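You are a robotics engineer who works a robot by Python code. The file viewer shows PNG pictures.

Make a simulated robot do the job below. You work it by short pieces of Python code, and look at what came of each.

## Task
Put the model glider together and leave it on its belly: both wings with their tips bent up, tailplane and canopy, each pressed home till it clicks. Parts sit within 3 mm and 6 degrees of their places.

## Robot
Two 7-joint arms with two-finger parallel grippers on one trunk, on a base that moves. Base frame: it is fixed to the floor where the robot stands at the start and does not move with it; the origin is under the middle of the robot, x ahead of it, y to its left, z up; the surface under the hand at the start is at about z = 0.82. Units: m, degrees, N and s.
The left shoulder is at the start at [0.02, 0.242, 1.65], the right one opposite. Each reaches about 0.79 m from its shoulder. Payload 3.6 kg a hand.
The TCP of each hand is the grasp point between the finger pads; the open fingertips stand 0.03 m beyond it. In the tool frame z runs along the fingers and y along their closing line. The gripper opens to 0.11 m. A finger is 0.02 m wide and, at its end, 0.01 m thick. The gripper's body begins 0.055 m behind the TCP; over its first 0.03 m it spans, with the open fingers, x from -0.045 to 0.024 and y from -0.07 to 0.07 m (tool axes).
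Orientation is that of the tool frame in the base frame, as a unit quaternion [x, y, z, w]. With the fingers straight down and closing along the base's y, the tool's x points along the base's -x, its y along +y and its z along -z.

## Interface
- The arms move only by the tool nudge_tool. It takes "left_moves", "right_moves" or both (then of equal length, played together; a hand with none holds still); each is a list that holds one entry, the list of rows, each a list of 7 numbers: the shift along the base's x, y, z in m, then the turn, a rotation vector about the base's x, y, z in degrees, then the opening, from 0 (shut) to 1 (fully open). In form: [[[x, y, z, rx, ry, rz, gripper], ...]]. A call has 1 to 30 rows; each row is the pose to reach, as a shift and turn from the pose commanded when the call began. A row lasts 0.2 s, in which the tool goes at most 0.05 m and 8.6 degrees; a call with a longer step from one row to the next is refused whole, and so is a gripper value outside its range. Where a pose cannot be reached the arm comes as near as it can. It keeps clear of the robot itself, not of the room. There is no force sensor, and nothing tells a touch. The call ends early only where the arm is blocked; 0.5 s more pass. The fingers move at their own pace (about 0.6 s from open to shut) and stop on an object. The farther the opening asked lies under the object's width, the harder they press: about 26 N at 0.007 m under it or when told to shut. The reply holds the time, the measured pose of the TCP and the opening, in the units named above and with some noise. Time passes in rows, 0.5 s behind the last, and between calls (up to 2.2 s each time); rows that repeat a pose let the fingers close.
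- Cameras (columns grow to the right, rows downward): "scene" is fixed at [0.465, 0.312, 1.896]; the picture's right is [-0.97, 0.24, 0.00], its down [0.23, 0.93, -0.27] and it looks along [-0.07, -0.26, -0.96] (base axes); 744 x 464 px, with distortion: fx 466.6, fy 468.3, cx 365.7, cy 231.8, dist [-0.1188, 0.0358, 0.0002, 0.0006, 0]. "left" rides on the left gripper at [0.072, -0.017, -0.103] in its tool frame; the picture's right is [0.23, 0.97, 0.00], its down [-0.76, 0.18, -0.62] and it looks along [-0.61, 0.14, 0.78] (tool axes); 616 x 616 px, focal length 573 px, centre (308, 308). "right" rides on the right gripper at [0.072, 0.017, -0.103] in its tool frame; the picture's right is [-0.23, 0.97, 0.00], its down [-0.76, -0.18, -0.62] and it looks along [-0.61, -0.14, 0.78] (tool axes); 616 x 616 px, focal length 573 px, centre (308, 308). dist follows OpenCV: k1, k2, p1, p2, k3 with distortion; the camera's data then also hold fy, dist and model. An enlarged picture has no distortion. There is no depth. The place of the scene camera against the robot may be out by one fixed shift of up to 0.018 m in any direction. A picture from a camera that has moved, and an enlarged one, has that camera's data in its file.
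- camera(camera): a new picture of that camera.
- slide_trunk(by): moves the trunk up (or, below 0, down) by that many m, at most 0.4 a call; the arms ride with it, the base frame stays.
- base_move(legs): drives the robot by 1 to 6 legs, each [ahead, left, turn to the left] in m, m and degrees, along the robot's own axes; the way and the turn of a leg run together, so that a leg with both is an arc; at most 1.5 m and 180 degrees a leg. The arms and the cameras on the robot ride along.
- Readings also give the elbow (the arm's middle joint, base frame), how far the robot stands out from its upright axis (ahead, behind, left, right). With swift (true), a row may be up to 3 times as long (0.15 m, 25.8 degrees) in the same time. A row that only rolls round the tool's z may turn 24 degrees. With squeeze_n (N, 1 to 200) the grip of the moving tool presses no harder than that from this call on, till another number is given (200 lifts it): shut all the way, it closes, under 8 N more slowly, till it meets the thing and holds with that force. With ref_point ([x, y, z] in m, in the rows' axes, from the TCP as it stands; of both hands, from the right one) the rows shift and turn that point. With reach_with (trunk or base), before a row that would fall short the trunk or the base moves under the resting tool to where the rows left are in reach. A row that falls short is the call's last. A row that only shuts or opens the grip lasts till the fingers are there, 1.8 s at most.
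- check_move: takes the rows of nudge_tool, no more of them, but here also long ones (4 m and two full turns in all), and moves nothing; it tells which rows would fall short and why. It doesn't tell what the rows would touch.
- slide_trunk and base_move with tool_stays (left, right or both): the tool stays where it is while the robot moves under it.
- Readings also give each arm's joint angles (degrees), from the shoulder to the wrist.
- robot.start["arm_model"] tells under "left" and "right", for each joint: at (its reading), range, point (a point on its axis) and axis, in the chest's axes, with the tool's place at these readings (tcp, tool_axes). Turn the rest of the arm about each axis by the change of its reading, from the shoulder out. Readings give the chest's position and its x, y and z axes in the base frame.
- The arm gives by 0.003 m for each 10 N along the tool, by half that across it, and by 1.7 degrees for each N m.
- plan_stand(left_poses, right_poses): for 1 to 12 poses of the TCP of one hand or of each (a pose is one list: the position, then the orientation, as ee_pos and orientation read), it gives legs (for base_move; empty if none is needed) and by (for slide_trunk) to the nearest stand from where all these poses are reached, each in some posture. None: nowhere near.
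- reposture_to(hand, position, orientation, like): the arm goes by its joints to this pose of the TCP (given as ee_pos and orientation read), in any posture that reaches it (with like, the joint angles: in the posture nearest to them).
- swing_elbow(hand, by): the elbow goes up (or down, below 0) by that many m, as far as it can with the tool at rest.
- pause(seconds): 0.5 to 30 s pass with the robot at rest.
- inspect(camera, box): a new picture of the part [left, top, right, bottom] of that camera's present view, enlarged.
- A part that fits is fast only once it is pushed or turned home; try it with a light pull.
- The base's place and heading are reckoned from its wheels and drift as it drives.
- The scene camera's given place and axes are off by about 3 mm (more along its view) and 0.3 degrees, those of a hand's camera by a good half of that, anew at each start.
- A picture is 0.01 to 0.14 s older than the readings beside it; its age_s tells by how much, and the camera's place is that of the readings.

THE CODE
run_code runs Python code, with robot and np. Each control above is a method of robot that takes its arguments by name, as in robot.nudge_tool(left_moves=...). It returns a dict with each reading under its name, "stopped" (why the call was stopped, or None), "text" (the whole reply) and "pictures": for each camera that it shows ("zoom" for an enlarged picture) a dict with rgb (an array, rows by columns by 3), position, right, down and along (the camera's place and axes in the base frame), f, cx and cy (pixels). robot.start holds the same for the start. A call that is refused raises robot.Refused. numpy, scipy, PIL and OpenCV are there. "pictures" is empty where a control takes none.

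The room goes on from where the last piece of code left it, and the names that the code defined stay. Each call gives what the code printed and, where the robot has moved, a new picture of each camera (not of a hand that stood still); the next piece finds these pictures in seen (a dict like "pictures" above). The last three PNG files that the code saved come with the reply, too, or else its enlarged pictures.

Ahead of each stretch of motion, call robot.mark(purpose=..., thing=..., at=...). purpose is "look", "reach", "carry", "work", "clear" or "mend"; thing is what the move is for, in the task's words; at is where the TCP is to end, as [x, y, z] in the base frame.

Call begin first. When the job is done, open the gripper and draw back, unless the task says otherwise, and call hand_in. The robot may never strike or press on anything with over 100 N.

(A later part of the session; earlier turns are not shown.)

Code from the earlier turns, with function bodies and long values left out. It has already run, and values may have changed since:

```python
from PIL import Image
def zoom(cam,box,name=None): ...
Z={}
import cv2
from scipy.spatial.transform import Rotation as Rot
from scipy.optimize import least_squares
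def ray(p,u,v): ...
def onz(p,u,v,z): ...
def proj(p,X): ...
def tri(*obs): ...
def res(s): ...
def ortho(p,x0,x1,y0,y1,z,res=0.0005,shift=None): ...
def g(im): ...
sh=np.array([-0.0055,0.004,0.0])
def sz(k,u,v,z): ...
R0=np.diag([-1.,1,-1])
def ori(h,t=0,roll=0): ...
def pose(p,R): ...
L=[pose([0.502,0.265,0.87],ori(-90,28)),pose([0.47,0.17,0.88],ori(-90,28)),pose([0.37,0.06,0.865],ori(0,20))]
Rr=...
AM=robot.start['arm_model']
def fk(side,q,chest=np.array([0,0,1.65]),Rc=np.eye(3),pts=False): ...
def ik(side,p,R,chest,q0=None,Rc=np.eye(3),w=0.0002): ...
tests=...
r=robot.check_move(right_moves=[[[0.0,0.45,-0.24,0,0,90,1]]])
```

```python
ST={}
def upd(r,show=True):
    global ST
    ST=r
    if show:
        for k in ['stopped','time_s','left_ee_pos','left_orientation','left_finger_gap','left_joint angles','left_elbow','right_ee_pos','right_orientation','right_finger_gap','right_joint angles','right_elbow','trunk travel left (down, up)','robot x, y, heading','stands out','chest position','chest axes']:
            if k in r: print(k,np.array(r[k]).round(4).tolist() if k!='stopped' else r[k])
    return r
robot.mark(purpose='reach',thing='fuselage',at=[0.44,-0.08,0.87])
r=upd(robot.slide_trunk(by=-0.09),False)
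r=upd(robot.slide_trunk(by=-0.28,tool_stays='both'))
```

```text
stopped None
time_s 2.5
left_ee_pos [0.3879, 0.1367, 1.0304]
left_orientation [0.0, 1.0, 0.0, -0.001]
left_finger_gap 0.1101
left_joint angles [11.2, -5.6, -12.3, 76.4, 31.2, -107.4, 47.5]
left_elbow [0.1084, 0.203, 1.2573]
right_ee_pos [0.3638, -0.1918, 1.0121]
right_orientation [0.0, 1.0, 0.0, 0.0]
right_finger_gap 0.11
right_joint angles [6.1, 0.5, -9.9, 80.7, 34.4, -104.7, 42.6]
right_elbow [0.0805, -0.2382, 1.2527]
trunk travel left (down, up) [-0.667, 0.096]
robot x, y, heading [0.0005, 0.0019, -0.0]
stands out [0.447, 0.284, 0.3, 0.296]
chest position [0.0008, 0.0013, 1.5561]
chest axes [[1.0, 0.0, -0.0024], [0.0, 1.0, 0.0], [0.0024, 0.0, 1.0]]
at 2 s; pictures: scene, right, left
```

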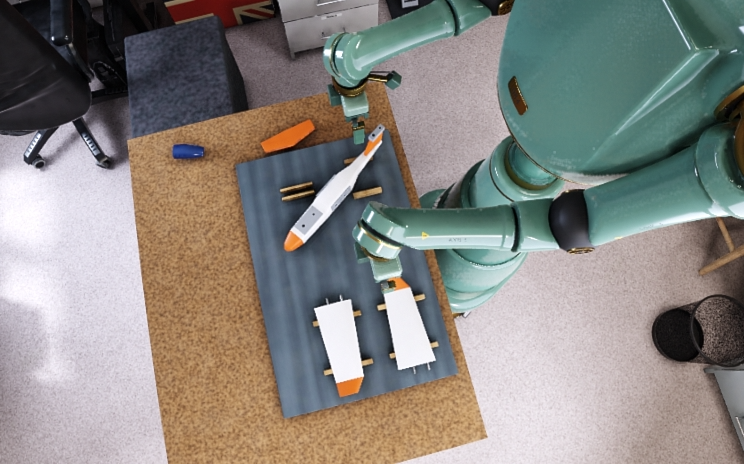

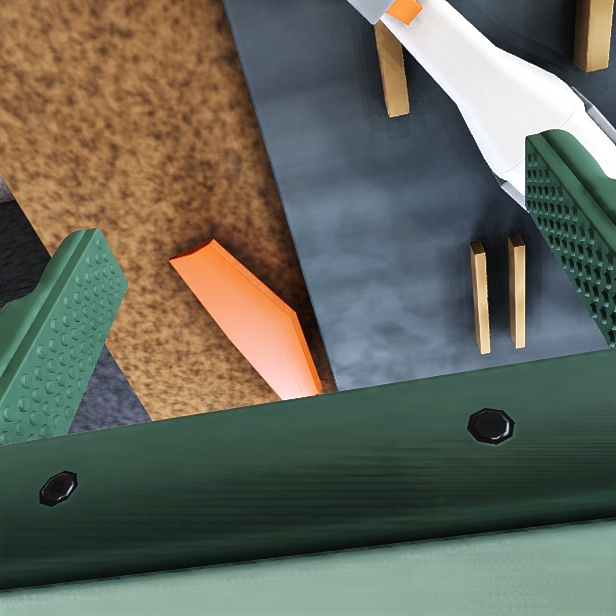

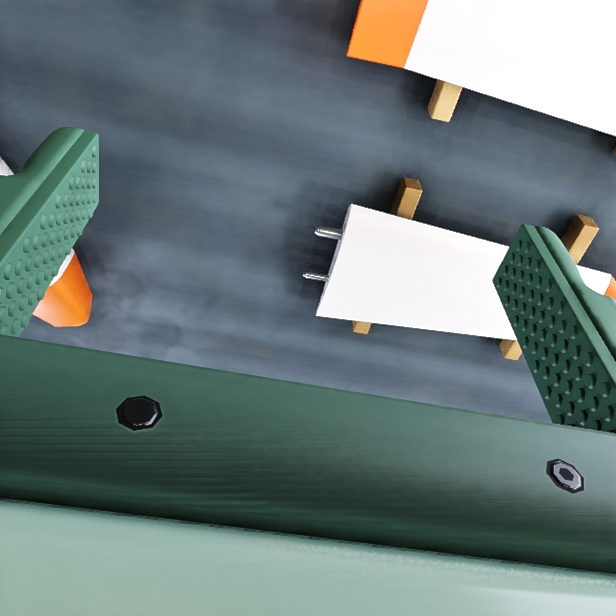

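```python
print(r['text'])
S1=dict(seen)
Z['r1_tail']=zoom('right',[150,220,350,420],'a.png')
Z['r1_fus']=zoom('right',[340,0,616,276],'b.png')
Z['l1_wing']=zoom('left',[280,160,460,340],'c.png')
Z['s1_mid']=zoom('scene',[295,160,395,225])
Z['s1_rest']=zoom('scene',[270,140,400,220])
Z['l1_tipB']=zoom('left',[330,0,470,140])
```

```text
time_s: 2.5
left_ee_pos: [0.3879, 0.1367, 1.0304]
left_orientation: [0.0, 1.0, 0.0, -0.001]
left_finger_gap: 0.1101
left_joint angles: [11.2, -5.6, -12.3, 76.4, 31.2, -107.4, 47.5]
left_elbow: [0.1084, 0.203, 1.2573]
left hand out of reach, approached as far as the arm can: row 1
right_ee_pos: [0.3638, -0.1918, 1.0121]
right_orientation: [0.0, 1.0, 0.0, 0.0]
right_finger_gap: 0.11
right_joint angles: [6.1, 0.5, -9.9, 80.7, 34.4, -104.7, 42.6]
right_elbow: [0.0805, -0.2382, 1.2527]
trunk travel left (down, up): [-0.667, 0.096]
robot x, y, heading: [0.0005, 0.0019, -0.0]
stands out: [0.447, 0.284, 0.3, 0.296]
chest position: [0.0008, 0.0013, 1.5561]
chest axes: [[1.0, 0.0, -0.0024], [0.0, 1.0, 0.0], [0.0024, 0.0, 1.0]]
at 2 s; pictures: a.png, b.png, c.png
```

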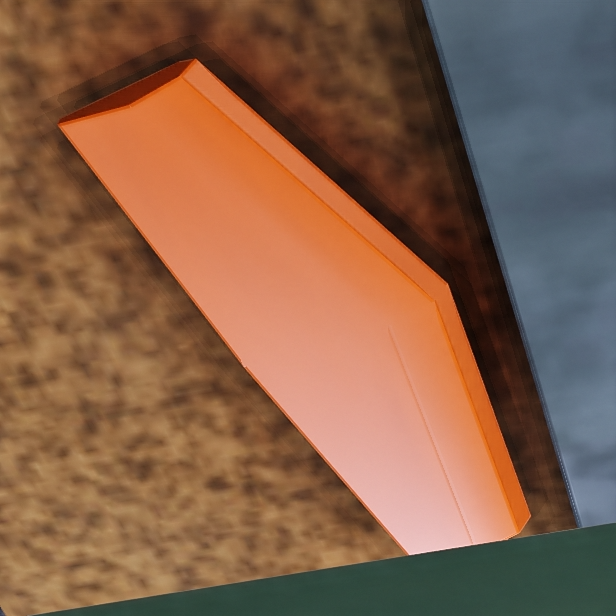

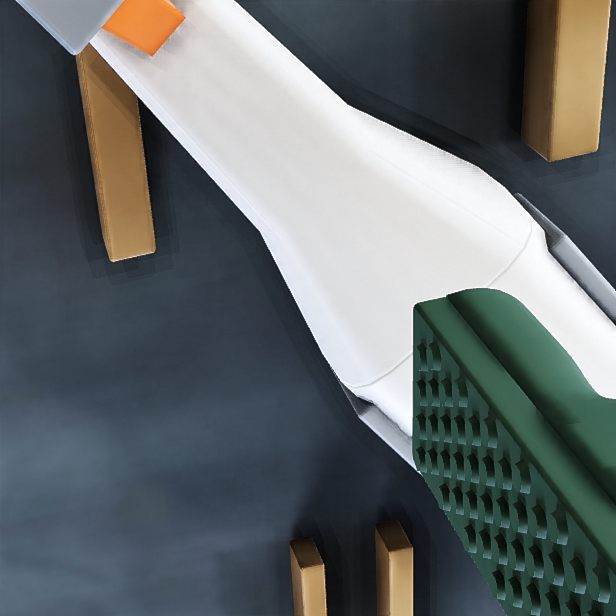

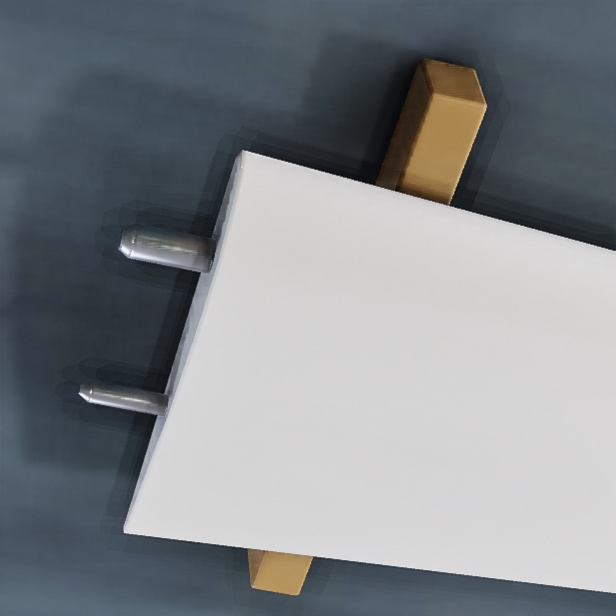

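```python
np.set_printoptions(precision=4)
T={'A rootLE':[('l_wing',218,174),('l1_wing',244,151),('s_wroot',273,173)],
'A rootTE':[('l_wing',120,521),('l1_wing',124,532),('s_wroot',59,227)],
'A bigtip':[('l_wing',114,256),('l1_wing',120,241),('s_wroot',211,145)],
'A smalltip':[('l_wing',81,390),('l1_wing',78,392),('s_wroot',132,165)],
'A rest':[('l_wing',415,138),('l1_wing',486,106),('s_wroot',334,262)],
'T TE near':[('r_tail',80,135),('r1_tail',59,124),('s_tail',553,73)],
'T LE near':[('r_tail',207,71),('r1_tail',195,60),('s_tail',602,161)],
'T LE mid':[('r_tail',438,298),('r1_tail',447,284),('s_tail',403,316)],
'T TE mid':[('r_tail',247,385),('r1_tail',244,366),('s_tail',328,174)],
'Lplate rear top':[('r_fus',381,126),('r1_fus',553,240),('s_mid',404,182)],
'Rplate rear top':[('r_fus',214,300),('r1_fus',361,415),('s_mid',302,102)],
'tail rest':[('r_fus',431,55),('r1_fus',598,151)],
'rail':[('r_fus',279,455),('r1_fus',413,548)],
}
for k,v in T.items():
    X,e=tri(*[(Z[a],u,w) for a,u,w in v[:2]]);print(k,X,e, (proj(Z[v[2][0]],X-sh)[0]-v[2][1:])/Z[v[2][0]]['f']*1.07*1000 if len(v)>2 else '')
```

```text
A rootLE [0.4697 0.1825 0.8273] [0.0005 0.0005] [-8.0024  9.6815]
A rootTE [0.5564 0.1822 0.8291] [0.0006 0.0006] [-9.8327  9.3862]
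A bigtip [0.4931 0.1658 0.826 ] [0.0003 0.0003] [-10.3425  10.1477]
A smalltip [0.5235 0.1652 0.8316] [0.0006 0.0006] [-9.7913  8.4836]
A rest [0.455  0.2224 0.8207] [0.0001 0.0001] [-7.8482 11.208 ]
T TE near [ 0.4472 -0.2919  0.8488] [0.0003 0.0003] [ 5.3889 -7.1488]
T LE near [ 0.4394 -0.2631  0.8497] [0.0005 0.0005] [ 5.4492 -8.4622]
T LE mid [ 0.5021 -0.2327  0.845 ] [0.0008 0.0008] [ 5.9301 -8.4808]
T TE mid [ 0.5154 -0.2793  0.8429] [0.0006 0.0006] [ 4.6487 -6.4722]
Lplate rear top [ 0.3983 -0.0803  0.8746] [0.0013 0.0013] [ 1.3565 -3.0301]
Rplate rear top [ 0.4255 -0.1169  0.8778] [0.0011 0.0011] [ 0.1133 -4.7652]
tail rest [ 0.3966 -0.0594  0.8406] [0.0011 0.0011] 
rail [ 0.483  -0.0974  0.8463] [0.0011 0.0011]
at 2 s; pictures: none, as the robot has not moved
```

```python
for i in range(6):
    r=robot.camera(camera='right');p=r['pictures']['right'];print(p['position'],p['along'],p['right'],r.get('right_ee_pos'),r.get('time_s'))
print(r['text'])
for k in ['r_tail','r_fus','r_tab','r1_tail','r1_fus','l_wing','l_tipA','l_tipB','l_nose','l1_wing','l1_tipB']:print(k,Z[k]['position'],Z[k]['along'])
```

```text
[ 0.2909 -0.1763  1.1151] [ 0.6068 -0.1415 -0.7822] [ 0.2255  0.9742 -0.0014] None None
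[ 0.2909 -0.1763  1.1151] [ 0.6068 -0.1415 -0.7822] [ 0.2255  0.9742 -0.0014] None None
[ 0.2909 -0.1763  1.1151] [ 0.6068 -0.1415 -0.7822] [ 0.2255  0.9742 -0.0014] None None
[ 0.2909 -0.1763  1.1151] [ 0.6068 -0.1415 -0.7822] [ 0.2255  0.9742 -0.0014] None None
[ 0.2909 -0.1763  1.1151] [ 0.6068 -0.1415 -0.7822] [ 0.2255  0.9742 -0.0014] None None
[ 0.2909 -0.1763  1.1151] [ 0.6068 -0.1415 -0.7822] [ 0.2255  0.9742 -0.0014] None None
taken
r_tail [ 0.2901 -0.1752  1.2041] [ 0.6063 -0.1408 -0.7827]
r_fus [ 0.2901 -0.1752  1.2041] [ 0.6063 -0.1408 -0.7827]
r_tab [ 0.2901 -0.1752  1.2041] [ 0.6063 -0.1408 -0.7827]
r1_tail [ 0.2909 -0.1763  1.1151] [ 0.6068 -0.1415 -0.7822]
r1_fus [ 0.2909 -0.1763  1.1151] [ 0.6068 -0.1415 -0.7822]
l_wing [0.3162 0.1206 1.2245] [ 0.6078  0.1425 -0.7812]
l_tipA [0.3162 0.1206 1.2245] [ 0.6078  0.1425 -0.7812]
l_tipB [0.3162 0.1206 1.2245] [ 0.6078  0.1425 -0.7812]
l_nose [0.3162 0.1206 1.2245] [ 0.6078  0.1425 -0.7812]
l1_wing [0.3156 0.1197 1.1334] [ 0.6065  0.1412 -0.7824]
l1_tipB [0.3156 0.1197 1.1334] [ 0.6065  0.1412 -0.7824]
at 2 s; pictures: none, as the robot has not moved
```

```python
np.set_printoptions(precision=3)
tests=[('left',[0.388,0.137,1.03],(0,0)),('left',[0.502,0.33,0.985],(-90,28)),('left',[0.502,0.265,0.87],(-90,28)),('left',[0.46,0.17,0.88],(-90,28)),
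('right',[0.44,-0.08,0.97],(37,0)),('right',[0.44,-0.08,0.865],(37,0)),('right',[0.46,0.06,0.93],(180,0)),('right',[0.46,0.06,0.865],(180,0)),('right',[0.353,0.26,0.87],(90,28)),('right',[0.353,0.23,0.93],(90,28)),('right',[0.46,-0.05,0.88],(90,28))]
for ch in [[0,0,1.28],[0,0.1,1.32],[0,0.1,1.28]]:
    print(ch)
    for s,p,o in tests:
        q,e,er,P=ik(s,np.array(p),ori(*o),np.array(ch))
        print(' ',s,p,o,q.round(0),round(e,4),round(er,1),'elbow',P[3])
```

```text
[0, 0, 1.28]
  left [0.388, 0.137, 1.03] (0, 0) [  14.  -20.   -8.  117.   48. -161.   68.] 0.0383 14.7 elbow [0.12  0.131 1.005]
  left [0.502, 0.33, 0.985] (-90, 28) [  40.   22.    3.   68.  107. -149.  -29.] 0.0 0.0 elbow [0.229 0.358 1.078]
  left [0.502, 0.265, 0.87] (-90, 28) [  35.   11.    4.   59.   77. -121.  -54.] 0.0 0.0 elbow [0.217 0.305 1.045]
  left [0.46, 0.17, 0.88] (-90, 28) [  24.    7.   -5.   80.   80. -124.  -37.] 0.0 0.0 elbow [0.174 0.275 1.009]
  right [0.44, -0.08, 0.97] (37, 0) [  44.   11.  -46.   90.  100. -148.   73.] 0.0 0.0 elbow [ 0.249 -0.278  1.07 ]
  right [0.44, -0.08, 0.865] (37, 0) [  24.  -12.  -15.   78.   43. -131.   28.] 0.0 0.0 elbow [ 0.167 -0.168  1.014]
  right [0.46, 0.06, 0.93] (180, 0) [  45.  -18.  -39.   56.   61. -126.  -93.] 0.0 0.0 elbow [ 0.243 -0.129  1.091]
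  right [0.46, 0.06, 0.865] (180, 0) [  44.  -19.  -40.   43.   50. -108. -105.] 0.0 0.0 elbow [ 0.238 -0.122  1.09 ]
  right [0.353, 0.26, 0.87] (90, 28) [ 53. -20. -90.  51.  79. -58.  -4.] 0.0116 2.3 elbow [ 0.246 -0.108  1.111]
  right [0.353, 0.23, 0.93] (90, 28) [ 40. -20. -60.  64.  64. -90.  -0.] 0.0 0.0 elbow [ 0.213 -0.111  1.071]
  right [0.46, -0.05, 0.88] (90, 28) [  27.   -2.  -16.   76.   70. -114.  -32.] 0.0 0.0 elbow [ 0.184 -0.22   1.014]
[0, 0.1, 1.32]
  left [0.388, 0.137, 1.03] (0, 0) [  54.   15.  -65.   99.  108. -137.  123.] 0.0 0.0 elbow [0.277 0.395 1.149]
  left [0.502, 0.33, 0.985] (-90, 28) [  35.   10.    1.   73.   91. -139.  -31.] 0.0 0.0 elbow [0.221 0.396 1.087]
  left [0.502, 0.265, 0.87] (-90, 28) [  33.    4.   -5.   55.   67. -106.  -56.] 0.0 0.0 elbow [0.215 0.36  1.076]
  left [0.46, 0.17, 0.88] (-90, 28) [  25.   -1.  -15.   70.   66. -107.  -41.] 0.0 0.0 elbow [0.179 0.328 1.051]
  right [0.44, -0.08, 0.97] (37, 0) [  26.    4.  -16.   93.   84. -161.   53.] 0.0 0.0 elbow [ 0.183 -0.158  1.053]
  right [0.44, -0.08, 0.865] (37, 0) [  21.    1.  -13.   79.   48. -123.   18.] 0.0 0.0 elbow [ 0.158 -0.141  1.039]
  right [0.46, 0.06, 0.93] (180, 0) [  38.   -2.  -39.   70.   67. -127.  -97.] 0.0 0.0 elbow [ 0.228 -0.11   1.088]
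  right [0.46, 0.06, 0.865] (180, 0) [  37.   -3.  -42.   58.   57. -109. -108.] 0.0 0.0 elbow [ 0.224 -0.104  1.085]
  right [0.353, 0.26, 0.87] (90, 28) [ 20. -18. -39.  65.  46. -87. -24.] 0.0 0.0 elbow [ 0.141 -0.025  1.056]
  right [0.353, 0.23, 0.93] (90, 28) [  19.  -15.  -38.   82.   55. -106.  -14.] 0.0 0.0 elbow [ 0.136 -0.044  1.046]
  right [0.46, -0.05, 0.88] (90, 28) [  24.    6.   -9.   73.   73. -112.  -45.] 0.0 0.0 elbow [ 0.172 -0.168  1.048]
[0, 0.1, 1.28]
  left [0.388, 0.137, 1.03] (0, 0) [  64.   17.  -71.  101.  116. -133.  126.] 0.0 0.0 elbow [0.3   0.405 1.156]
  left [0.502, 0.33, 0.985] (-90, 28) [  38.   14.   -4.   77.  103. -144.  -20.] 0.0 0.0 elbow [0.228 0.417 1.059]
  left [0.502, 0.265, 0.87] (-90, 28) [  33.    4.   -4.   64.   73. -116.  -46.] 0.0 0.0 elbow [0.213 0.361 1.034]
  left [0.46, 0.17, 0.88] (-90, 28) [  26.   -1.  -14.   77.   71. -116.  -33.] 0.0 0.0 elbow [0.181 0.328 1.012]
  right [0.44, -0.08, 0.97] (37, 0) [  41.   25.  -42.   97.  104. -144.   64.] 0.0 0.0 elbow [ 0.227 -0.258  1.077]
  right [0.44, -0.08, 0.865] (37, 0) [  21.   -2.   -8.   85.   52. -136.   23.] 0.0 0.0 elbow [ 0.159 -0.124  1.   ]
  right [0.46, 0.06, 0.93] (180, 0) [  39.   -4.  -36.   76.   74. -140.  -88.] 0.0 0.0 elbow [ 0.232 -0.105  1.053]
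  right [0.46, 0.06, 0.865] (180, 0) [  37.   -2.  -41.   66.   63. -120. -101.] 0.0 0.0 elbow [ 0.226 -0.11   1.046]
  right [0.353, 0.26, 0.87] (90, 28) [ 20. -18. -39.  73.  49. -97. -18.] 0.0 0.0 elbow [ 0.141 -0.025  1.016]
  right [0.353, 0.23, 0.93] (90, 28) [  20.  -16.  -37.   88.   59. -115.   -7.] 0.0 0.0 elbow [ 0.141 -0.037  1.011]
  right [0.46, -0.05, 0.88] (90, 28) [  25.    6.   -8.   80.   79. -122.  -35.] 0.0 0.0 elbow [ 0.175 -0.171  1.01 ]
at 2 s; pictures: none, as the robot has not moved
```

```python
np.set_printoptions(precision=4)
def cur(side):
    return np.array(ST[side+'_ee_pos']),Rot.from_quat(ST[side+'_orientation'])
def path_rows(p0,R0_,wps,g0,n=None,vmax=0.04,wmax=7.5,ease=True):
    """wps: list of (pos,Rot,grip); smooth rows through them, as shift/turn from (p0,R0_)."""
    P=[np.array(p0)]+[np.array(w[0],float) for w in wps];Rs=[R0_]+[w[1] for w in wps];G=[g0]+[w[2] for w in wps]
    seg=[max(np.linalg.norm(P[i+1]-P[i])/vmax,np.degrees((Rs[i+1]*Rs[i].inv()).magnitude())/wmax,0.3) for i in range(len(wps))]
    cum=np.r_[0,np.cumsum(seg)];tot=cum[-1]
    need=int(np.ceil(tot+(1 if ease else 0)))
    if n is None:n=need
    w=np.ones(n)
    if ease and n>2:w[0]=w[-1]=0.5
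    s=np.cumsum(w)/w.sum()*tot
    rows=[]
    for x in s:
        i=min(np.searchsorted(cum,x,side='right')-1,len(seg)-1);a=(x-cum[i])/seg[i]
        p=P[i]+(P[i+1]-P[i])*a;R=Rot.from_rotvec((Rs[i+1]*Rs[i].inv()).as_rotvec()*a)*Rs[i]
        rv=np.degrees((R*R0_.inv()).as_rotvec())
        rows.append([float(v) for v in np.r_[p-P[0],rv,np.clip(G[i]+(G[i+1]-G[i])*a,0,1)]])
    return rows
GR={'left':1.0,'right':1.0}
def plan(left=None,right=None,**kw):
    out={}
    for s,w in (('left',left),('right',right)):
        if w: out[s]=path_rows(*cur(s),w,GR[s],**kw)
    n=max(len(v) for v in out.values())
    for s,w in (('left',left),('right',right)):
        if w and len(out[s])<n: out[s]=path_rows(*cur(s),w,GR[s],**{**kw,'n':n})
    return {s+'_moves':[v] for s,v in out.items()}
def brief(r):
    ex=[l for l in r['text'].split('\n') if ':' not in l or not l.split(':')[0] in r]
    print('t',r.get('time_s'),'stopped',r['stopped'],ex)
    for s in ('left','right'):
        p,R=cur(s);M=R.as_matrix()
        e=(R*Rot.from_matrix(R0).inv()).as_euler('ZYX',degrees=True)
        print(s,p,'h,t,roll',np.array([e[0],-e[1],e[2]]).round(1),'gap',r[s+'_finger_gap'],'q',r[s+'_joint angles'],'elb',r[s+'_elbow'])
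    print('chest',r['chest position'],'base',r['robot x, y, heading'],'out',r['stands out'])
def run(mv,**kw):
    r=upd(robot.nudge_tool(**mv,**kw),False)
    for s in ('left','right'):
        if s+'_moves' in mv:GR[s]=mv[s+'_moves'][0][-1][6]
    brief(r);return r
def chk(mv):
    t=robot.check_move(**mv)['text'];print('CHECK',len(list(mv.values())[0][0]),t);return 'short' not in t or 'no row' in t
ST=robot.start
r=upd(robot.slide_trunk(by=-0.12,tool_stays='both'),False);brief(r)
mv=plan(left=[([0.48,0.23,1.09],ori(-90,28),1)],right=[([0.425,-0.185,1.08],ori(37,0),1)])
chk(mv)
```

```text
t 3.2 stopped None []
left [0.3878 0.1367 1.0305] h,t,roll [ 0.  -0.1  0. ] gap 0.1101 q [11.0, -6.1, -11.7, 77.6, 31.4, -108.8, 47.7] elb [0.1052, 0.2036, 1.2528]
right [ 0.3642 -0.1922  1.0124] h,t,roll [ 0. -0.  0.] gap 0.11 q [5.9, 0.0, -9.1, 81.9, 34.6, -106.1, 42.7] elb [0.0819, -0.2374, 1.2415]
chest [0.0026, -0.0006, 1.5507] base [0.0005, 0.0019, -0.0] out [0.447, 0.284, 0.3, 0.295]
CHECK 14 every row is in reach
at 3 s; pictures: scene
```

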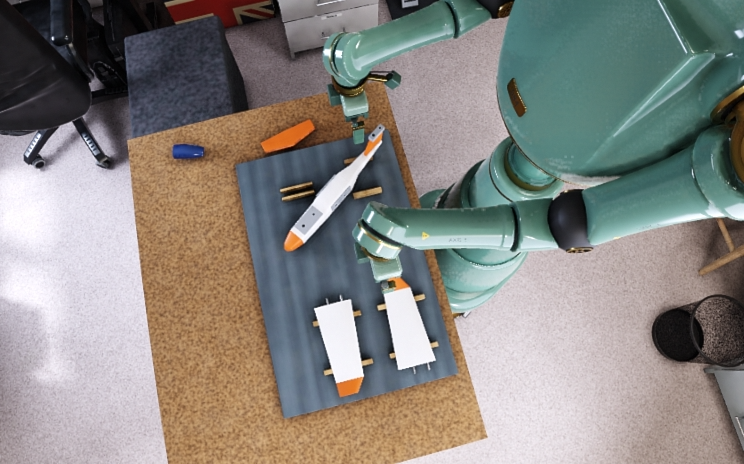

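```python
print(r['text']);print(r.keys())
```

```text
time_s: 3.2
left_ee_pos: [0.3878, 0.1367, 1.0305]
left_orientation: [0.0, 1.0, 0.0, -0.001]
left_finger_gap: 0.1101
left_joint angles: [11.0, -6.1, -11.7, 77.6, 31.4, -108.8, 47.7]
left_elbow: [0.1052, 0.2036, 1.2528]
left hand out of reach, approached as far as the arm can: row 1
right_ee_pos: [0.3642, -0.1922, 1.0124]
right_orientation: [0.0, 1.0, 0.0, 0.0]
right_finger_gap: 0.11
right_joint angles: [5.9, 0.0, -9.1, 81.9, 34.6, -106.1, 42.7]
right_elbow: [0.0819, -0.2374, 1.2415]
trunk travel left (down, up): [-0.662, 0.101]
robot x, y, heading: [0.0005, 0.0019, -0.0]
stands out: [0.447, 0.284, 0.3, 0.295]
chest position: [0.0026, -0.0006, 1.5507]
chest axes: [[1.0, 0.0, -0.0026], [0.0, 1.0, 0.0], [0.0026, 0.0, 1.0]]
dict_keys(['stopped', 'text', 'time_s', 'left_ee_pos', 'left_orientation', 'left_finger_gap', 'left_joint angles', 'left_elbow', 'left hand out of reach, approached as far as the arm can', 'right_ee_pos', 'right_orientation', 'right_finger_gap', 'right_joint angles', 'right_elbow', 'trunk travel left (down, up)', 'robot x, y, heading', 'stands out', 'chest position', 'chest axes', 'pictures'])
at 3 s; pictures: none, as the robot has not moved
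```

```python
def brief(r):
    known=('time_s','left_ee_pos','left_orientation','left_finger_gap','left_joint angles','left_elbow','right_ee_pos','right_orientation','right_finger_gap','right_joint angles','right_elbow','trunk travel left (down, up)','robot x, y, heading','stands out','chest position','chest axes')
    ex=[l for l in r['text'].split('\n') if l.split(':')[0] not in known]
    print('t',r.get('time_s'),'stopped',r['stopped'],ex)
    for s in ('left','right'):
        p,R=cur(s)
        e=(R*Rot.from_matrix(R0).inv()).as_euler('ZYX',degrees=True)
        print(s,p,'h,t,roll',np.array([e[0],-e[1],e[2]]).round(1),'gap',r[s+'_finger_gap'],'q',r[s+'_joint angles'],'elb',r[s+'_elbow'])
    print('chest',r['chest position'],'base',r['robot x, y, heading'],'out',r['stands out'])
robot.mark(purpose='reach',thing='fuselage',at=[0.44,-0.08,0.87])
r=run(mv)
r=upd(robot.slide_trunk(by=-0.12,tool_stays='both'),False);brief(r)
```

```text
t 6.4 stopped None ["left joints allow a turn about the tool's z of: [110.0, -290.0]", "right joints allow a turn about the tool's z of: [50.0, -210.0]"]
left [0.4812 0.2304 1.0891] h,t,roll [-89.9  28.2   0.2] gap 0.1101 q [29.6, 16.3, -12.9, 59.3, 81.0, -103.2, -57.3] elb [0.1957, 0.3233, 1.2989]
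right [ 0.4251 -0.183   1.0788] h,t,roll [36.8 -0.1 -0.1] gap 0.11 q [17.7, 2.4, -13.9, 80.6, 47.4, -120.2, 17.6] elb [0.1437, -0.2464, 1.2614]
chest [0.0028, -0.0005, 1.5508] base [0.0005, 0.0019, -0.0] out [0.551, 0.284, 0.386, 0.305]
t 8.2 stopped None ['right hand out of reach, approached as far as the arm can: row 1']
left [0.4808 0.2301 1.0894] h,t,roll [-89.9  28.2   0.1] gap 0.1101 q [30.0, 20.4, -12.9, 76.5, 93.5, -120.0, -37.0] elb [0.1945, 0.3455, 1.2254]
right [ 0.4255 -0.1831  1.079 ] h,t,roll [36.8 -0.1 -0.1] gap 0.11 q [19.1, -6.6, -3.8, 94.5, 56.2, -149.9, 28.4] elb [0.1506, -0.2034, 1.18]
chest [0.0051, 0.0006, 1.4671] base [0.0005, 0.0019, -0.0] out [0.55, 0.284, 0.409, 0.301]
at 8 s; pictures: scene, right, left
```

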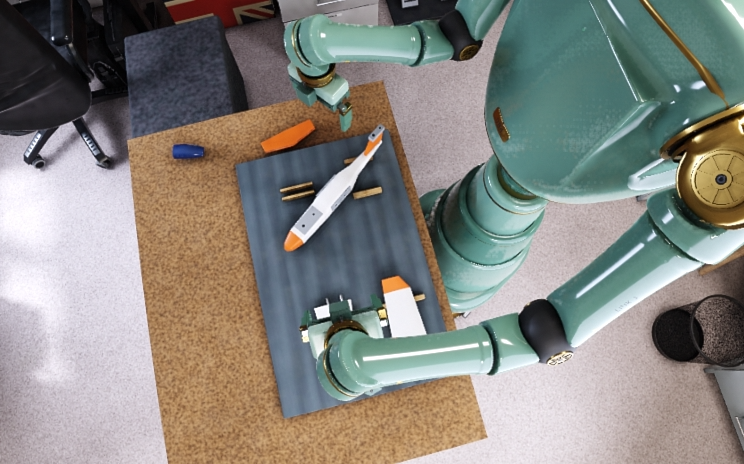

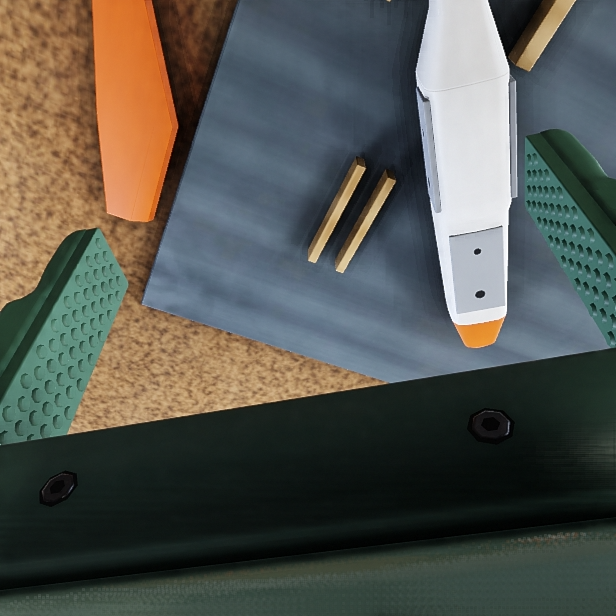

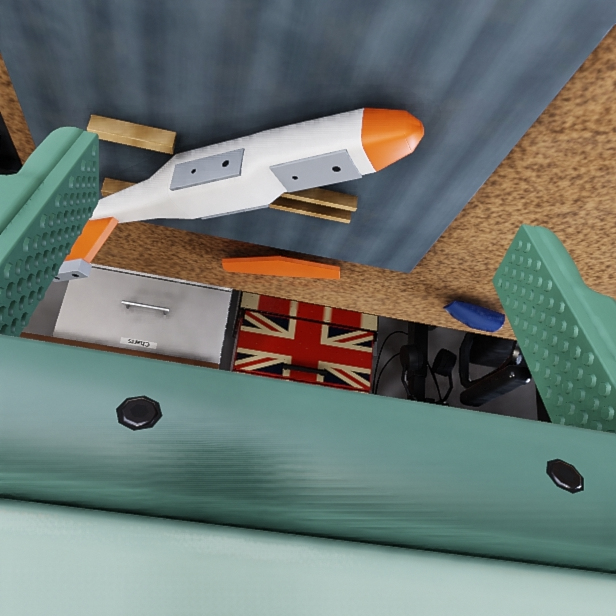

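```python
S2=dict(seen)
Z['l2_fus']=zoom('left',[150,70,440,360],'a.png')
Z['l2_tail']=zoom('left',[210,200,350,340],'b.png')
Z['l2_can']=zoom('left',[425,265,528,368],'c.png')
```

```text
at 8 s; pictures: a.png, b.png, c.png
```

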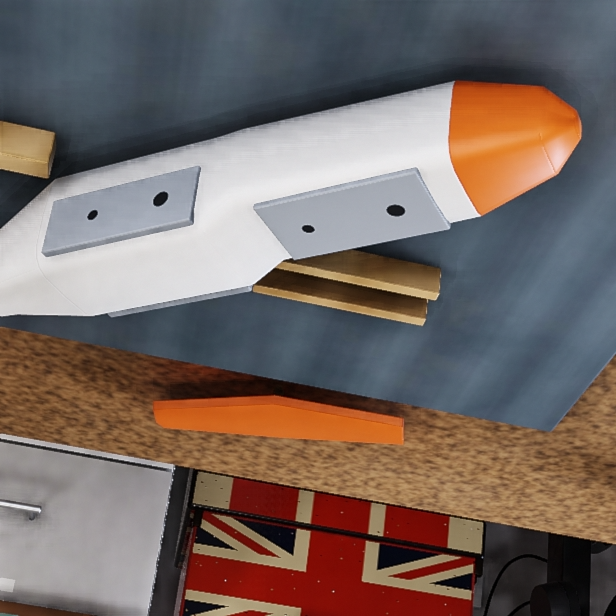

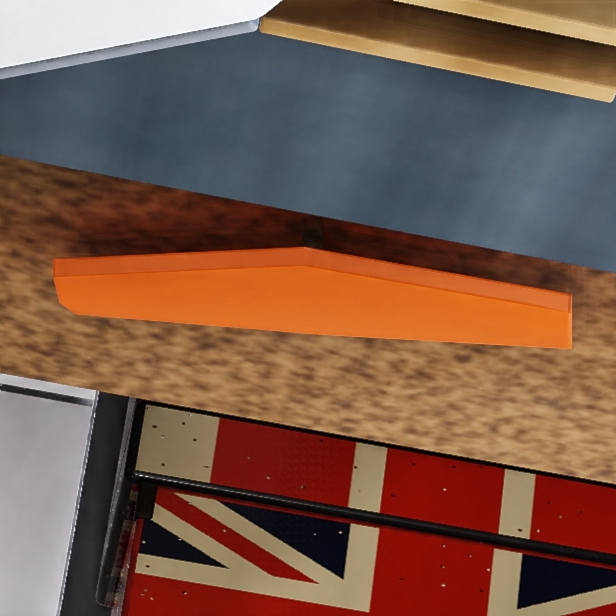

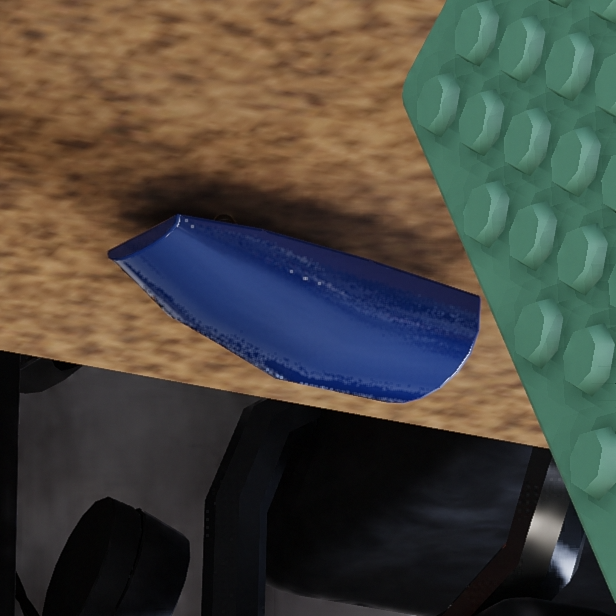

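```python
Z['l2_plate']=zoom('left',[150,115,260,225],'a.png')
Z['l2_fin']=zoom('left',[45,160,175,290],'b.png')
Z['r2_fus']=zoom('right',[330,60,616,346],'c.png')
```

```text
at 8 s; pictures: a.png, b.png, c.png
```

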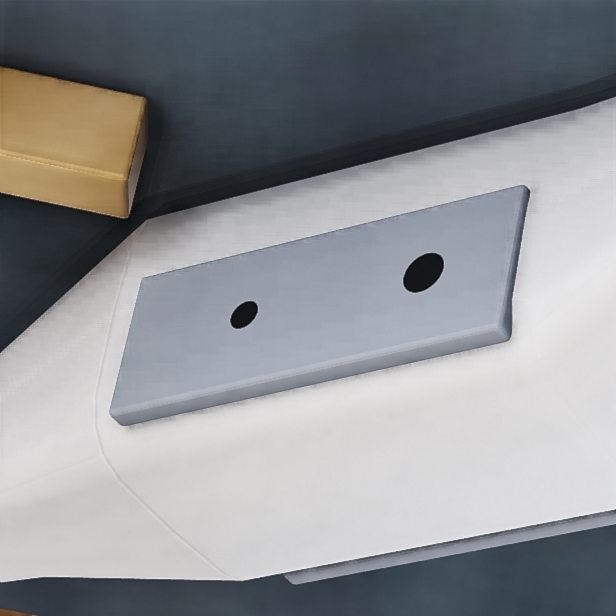

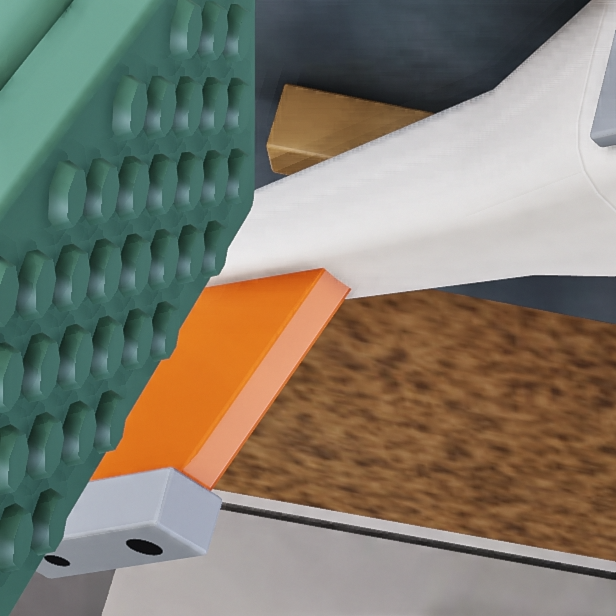

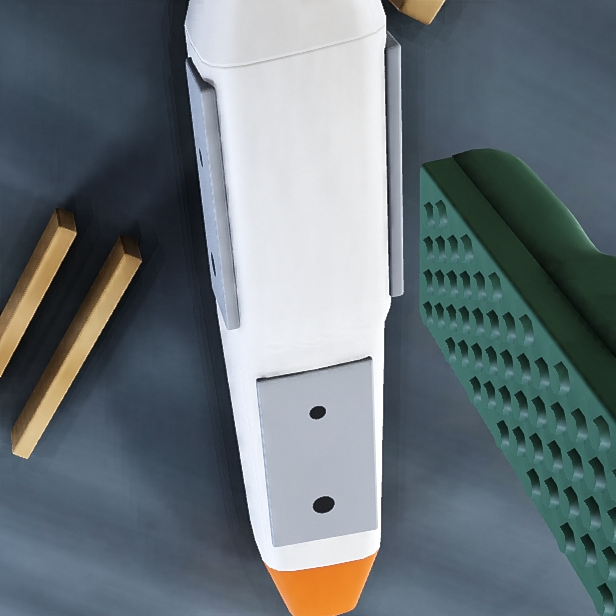

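```python
def bright(p,name,gam=0.45,box=None):
    im=p['rgb']
    if box: im=cv2.resize(im[box[1]:box[3],box[0]:box[2]],None,fx=box[4],fy=box[4],interpolation=cv2.INTER_CUBIC)
    Image.fromarray((255*(im/255.)**gam).astype(np.uint8)).save(name)
Z['l2_tpin']=zoom('left',[230,205,332,307]);bright(Z['l2_tpin'],'a.png')
bright(Z['l2_can'],'b.png')
Z['r2_tail']=zoom('right',[20,0,250,230],'c.png')
Z['s2_rest']=zoom('scene',[270,140,400,220])
Z['s2_B']=zoom('scene',[360,262,450,318])
```

```text
at 8 s; pictures: a.png, b.png, c.png
```

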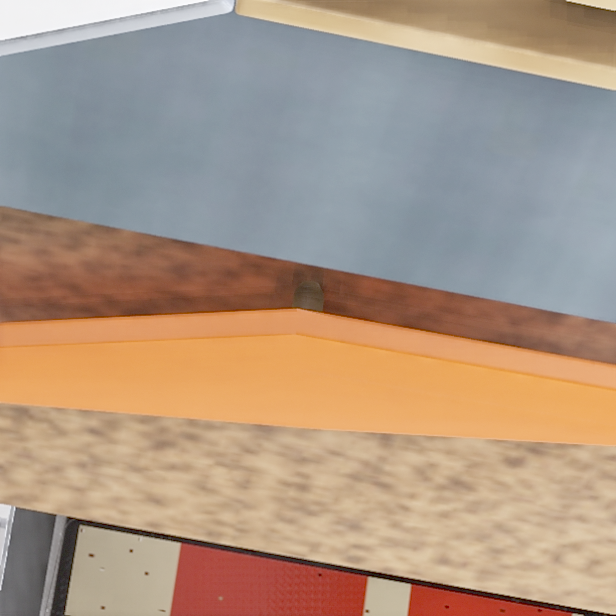

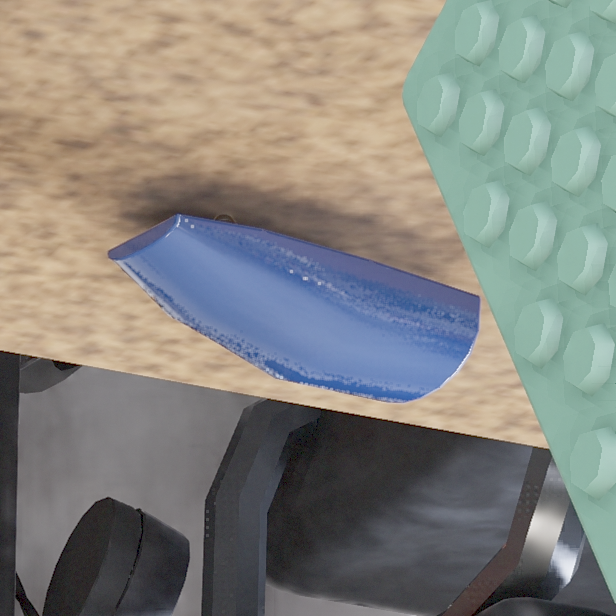

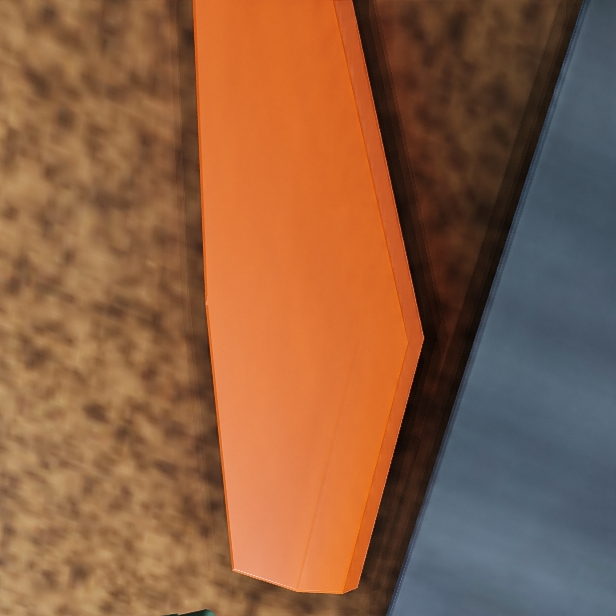

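```python
def blob(p,u,v,rad=25,thr=None):
    im=p['rgb'].astype(float).mean(2);u0,v0=int(u),int(v)
    a,b=max(v0-rad,0),max(u0-rad,0);w=im[a:v0+rad+1,b:u0+rad+1]
    c=im[v0,u0];bg=np.percentile(w,75);t=(c+bg)/2 if thr is None else thr
    n,lab=cv2.connectedComponents((w<t).astype(np.uint8));m=lab==lab[v0-a,u0-b]
    yy,xx=np.nonzero(m);return xx.mean()+b+0.0,yy.mean()+a+0.0
def H(k,u,v,rad=30): return (k,)+blob(Z[k],u,v,rad)
def camof(k): return {'s':'scene','l':'left','r':'right'}[k[0]]
def shot(k): return (camof(k),)+tuple(np.round(Z[k]['position'],4))
def corr(p,d,he=None):
    q=dict(p);M=np.array([p['right'],p['down'],p['along']],float).T;pos=np.array(p['position'],float)
    if he is not None:
        pos=pos+M@he[:3];M=M@Rot.from_rotvec(he[3:]).as_matrix()
    M=Rot.from_rotvec(d[3:]).as_matrix()@M;q['position']=pos+d[:3];q['right'],q['down'],q['along']=M.T;return q
def BA(T,verbose=True,sig=0.0003):
    shots=sorted({shot(o[0]) for v in T.values() for o in v});names=list(T)
    X0=np.array([tri(*[(Z[a],u,w) for a,u,w in T[k]])[0] for k in names])
    ns=len(shots);si={s:i for i,s in enumerate(shots)}
    def unpack(x): return x[:6*ns].reshape(-1,6),{'left':x[6*ns:6*ns+6],'right':x[6*ns+6:6*ns+12],'scene':None},x[6*ns+12:].reshape(-1,3)
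    keys=sorted({o[0] for v in T.values() for o in v})
    def f(x):
        D,HE,X=unpack(x);out=[]
        C={k:corr(Z[k],D[si[shot(k)]],HE[camof(k)]) for k in keys}
        for j,k in enumerate(names):
            for a,u,w in T[k]:
                c=C[a];dist=np.linalg.norm(X[j]-c['position'])
                out+=list((proj(c,X[j])[0]-(u,w))/c['f']*dist/sig)
        for s,d in zip(shots,D):
            out+=list(d/(np.r_[[0.01]*3,[0.005]*3] if s[0]=='scene' else np.r_[[0.001]*3,[0.002]*3]))
        for s in ('left','right'):out+=list(HE[s]/np.r_[[0.0015]*3,[0.003]*3])
        return np.array(out)
    s=least_squares(f,np.r_[np.zeros(6*ns+12),X0.ravel()],loss='soft_l1',f_scale=2,x_scale=0.001)
    D,HE,X=unpack(s.x);i=0
    if verbose:
        for j,k in enumerate(names):
            n=2*len(T[k]);print(k,X[j],(np.linalg.norm(s.fun[i:i+n].reshape(-1,2),axis=1)*sig*1000).round(2));i+=n
        for a,d in zip(shots,D):print(a[0],np.array(a[1:]),d[:3]*1000,np.degrees(d[3:]).round(2))
        for a in ('left','right'):print(a,HE[a][:3]*1000,np.degrees(HE[a][3:]))
    return dict(zip(names,X)),dict(zip(shots,D)),HE
T['A junLE']=[('l_tipA',383,270),('s_wtip',279,288)]
T['A tipLE']=[('l_tipA',501,431),('s_wtip',248,381)]
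T['B junTE']=[('l_tipB',284,106),('s_wroot',468,141)]
T['B tipTE']=[('l_tipB',82,56),('s_wroot',454,60)]
T['can small']=[H('l_nose',38,308),H('s_nose',330,193),H('l2_fus',308,229,15),H('r2_fus',317,412,18)]
T['can big']=[H('s_nose',263,269),H('l2_fus',396,210,18),H('r2_fus',324,504,20)]
T['L big']=[H('s_mid',311,321,14),H('l2_plate',423,272,40)]
T['L small']=[H('s_mid',372,251,10),H('l2_plate',244,314,30)]
T['fin big']=[H('s_fin',359,145,16),H('l2_fin',144,547,25)]
T['fin small']=[H('s_fin',405,94,12),H('l2_fin',57,560,14)]
T['T LE mid']+=[('r2_tail',423,339),('l2_tpin',297,309)]
T['T TE mid']+=[('r2_tail',206,304)]
T['T LE near']+=[('l2_tail',54,260)]
T['T LE far']=[('r_tail',515,541),('s_tail',155,377),('l2_tail',571,294),('r2_tail',358,587)]
T['T TE far']=[('r_tail',402,587),('s_tail',107,287),('r2_tail',233,571)]
T['Lplate rear top']+=[('l2_plate',110,412),('r2_fus',400,43)]
T['Lplate front top']=[('r_fus',577,335),('l2_plate',504,326),('r2_fus',403,294)]
T['Rplate rear top']+=[('r2_fus',203,92)]
T['Rplate front top']=[('r2_fus',228,330),('s_mid',167,255)]
T['rail']+=[('r2_fus',76,232)]
T['tail rest']+=[('l2_plate',127,176),('r2_fus',430,24)]
T['can front left']=[('l2_can',179,214),('s_can',516,276)]
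T['can rear left']=[('l2_can',479,296),('s_can',210,298)]
T['can front right']=[('l2_can',109,254),('s_can',523,187)]
PT,DD,HE=BA(T)
```

```text
A rootLE [0.4606 0.1767 0.8467] [0.2  0.05 0.17]
A rootTE [0.545  0.1768 0.8446] [0.03 0.02 0.03]
A bigtip [0.4814 0.1606 0.8477] [0.26 0.27 0.05]
A smalltip [0.5126 0.1607 0.8483] [0.15 0.08 0.22]
A rest [0.4462 0.2142 0.8415] [0.25 0.15 0.47]
T TE near [ 0.4571 -0.297   0.8337] [0.05 0.07 0.04]
T LE near [ 0.4496 -0.2671  0.8331] [0.03 0.09 0.17 0.1 ]
T LE mid [ 0.5131 -0.2343  0.8322] [0.26 0.12 0.41 0.12 0.28]
T TE mid [ 0.5253 -0.282   0.8325] [0.2  0.06 0.08 0.12]
Lplate rear top [ 0.4001 -0.0793  0.8738] [0.32 0.33 2.02 0.63 1.78]
Rplate rear top [ 0.4286 -0.1156  0.8748] [0.07 0.17 0.13 0.35]
tail rest [ 0.3968 -0.0604  0.8445] [0.21 0.03 0.18 0.04]
rail [ 0.485  -0.0969  0.8454] [ 0.68  0.43 22.1 ]
A junLE [0.4724 0.3464 0.8436] [0.25 0.3 ]
A tipLE [0.4922 0.3762 0.8546] [0.03 0.03]
B junTE [0.3847 0.1822 0.8439] [0.04 0.05]
B tipTE [0.3829 0.1523 0.8555] [0.1  0.11]
can small [ 0.4989 -0.0329  0.8693] [0.11 0.02 0.12 0.1 ]
can big [ 0.5275 -0.0113  0.8692] [0.08 0.07 0.02]
L big [ 0.4428 -0.0441  0.8621] [0.01 0.01]
L small [ 0.4173 -0.0634  0.8622] [0.02 0.02]
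fin big [ 0.3235 -0.1654  0.9305] [0.1  0.08]
fin small [ 0.3044 -0.1798  0.9305] [0.07 0.06]
T LE far [ 0.5841 -0.2321  0.8321] [0.09 0.2  0.15 0.21]
T TE far [ 0.592  -0.2625  0.8323] [0.12 0.03 0.14]
Lplate front top [ 0.4552 -0.0361  0.874 ] [0.05 0.5  0.42]
Rplate front top [ 0.4838 -0.074   0.8736] [0.24 0.26]
can front left [ 0.7421 -0.266   0.8296] [0.06 0.06]
can rear left [ 0.8176 -0.2791  0.8285] [0.18 0.17]
can front right [ 0.7368 -0.2896  0.8301] [0.17 0.16]
left [0.3156 0.1197 1.1334] [0.1916 0.0964 0.5662] [ 0.01 -0.04  0.02]
left [0.3162 0.1206 1.2245] [-0.7141 -0.408  -0.2904] [-0.05  0.08 -0.09]
left [0.4633 0.344  1.1466] [ 0.1943 -0.4292  0.1217] [-0.01  0.04 -0.  ]
right [ 0.2901 -0.1752  1.2041] [ 0.2649 -0.3158  0.2641] [-0.07 -0.02  0.03]
right [ 0.2909 -0.1763  1.1151] [-0.4607  0.9461  0.091 ] [ 0.05  0.03 -0.02]
right [ 0.3561 -0.2154  1.1826] [ 0.5364  0.1216 -0.8293] [ 0.05 -0.1   0.03]
scene [0.465 0.312 1.896] [-4.4423  6.1053  3.5033] [-0.15  0.03  0.19]
left [-0.2169  0.0946 -0.4071] [ 0.0989 -0.249   0.0019]
right [ 0.9232 -0.1869  1.1008] [-0.2535  0.0291 -0.0955]
at 8 s; pictures: none, as the robot has not moved
```

```python
robot.mark(purpose='reach',thing='fuselage',at=[0.442,-0.076,0.879])
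r=upd(robot.slide_trunk(by=-0.115),False);brief(r)
r=upd(robot.base_move(legs=[[0,0.10,0]]),False);brief(r)
```

```text
t 10.2 stopped None []
left [0.4807 0.2301 0.9742] h,t,roll [-90.   28.2   0.2] gap 0.1101 q [36.9, 35.5, -36.1, 80.4, 103.0, -99.6, -38.0] elb [0.2039, 0.4106, 1.144]
right [ 0.4234 -0.1843  0.9637] h,t,roll [36.8 -0.1 -0.1] gap 0.11 q [18.9, -8.1, -2.8, 97.8, 56.7, -153.0, 29.4] elb [0.1516, -0.1968, 1.0624]
chest [0.0148, 0.0003, 1.3497] base [0.0005, 0.0019, -0.0] out [0.55, 0.284, 0.486, 0.302]
t 12.9 stopped None []
left [0.4806 0.3301 0.9731] h,t,roll [-90.   28.2   0.2] gap 0.1101 q [36.9, 35.7, -36.0, 80.5, 103.1, -99.7, -38.0] elb [0.2036, 0.5085, 1.1472]
right [ 0.4255 -0.086   0.9647] h,t,roll [36.7 -0.1 -0.1] gap 0.11 q [19.3, -4.2, -6.5, 97.8, 63.0, -154.2, 35.0] elb [0.1486, -0.116, 1.0607]
chest [0.016, 0.0988, 1.3478] base [0.0031, 0.0996, -0.0] out [0.55, 0.284, 0.486, 0.3]
at 13 s; pictures: scene, right, left
```

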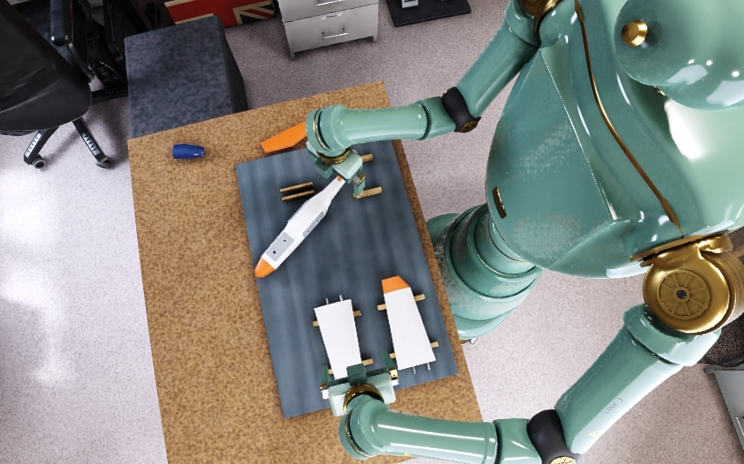

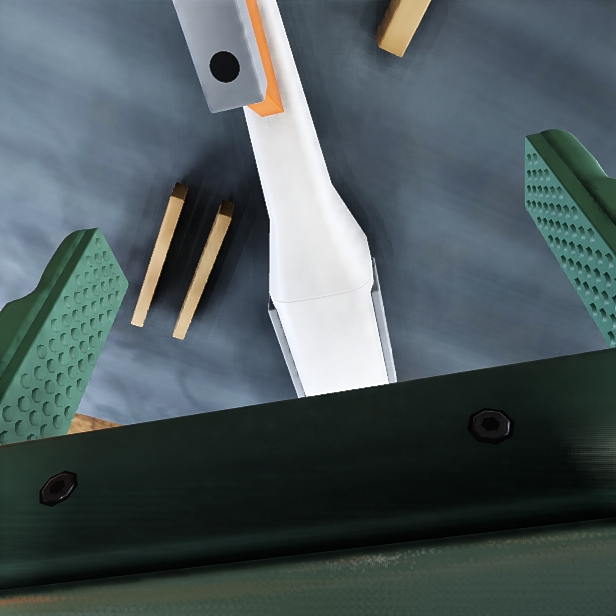

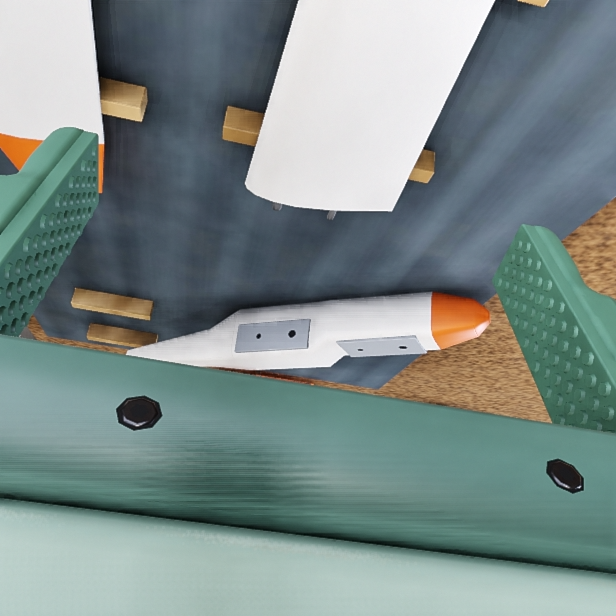

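```python
S3=dict(seen)
SC=lambda p:corr(p,DD[('scene',0.465,0.312,1.896)])
Z['s3_fus']=zoom('scene',[245,170,385,290],'a.png')
Z['l3_fus']=zoom('left',[215,190,505,480],'b.png')
Z['l3_wing']=zoom('left',[210,30,450,270],'c.png')
Z['r3_fus']=zoom('right',[120,0,520,400])
Z['s3_nose']=zoom('scene',[245,205,345,280])
Z['l3_plate']=zoom('left',[220,285,325,390])
```

```text
at 13 s; pictures: a.png, b.png, c.png
```

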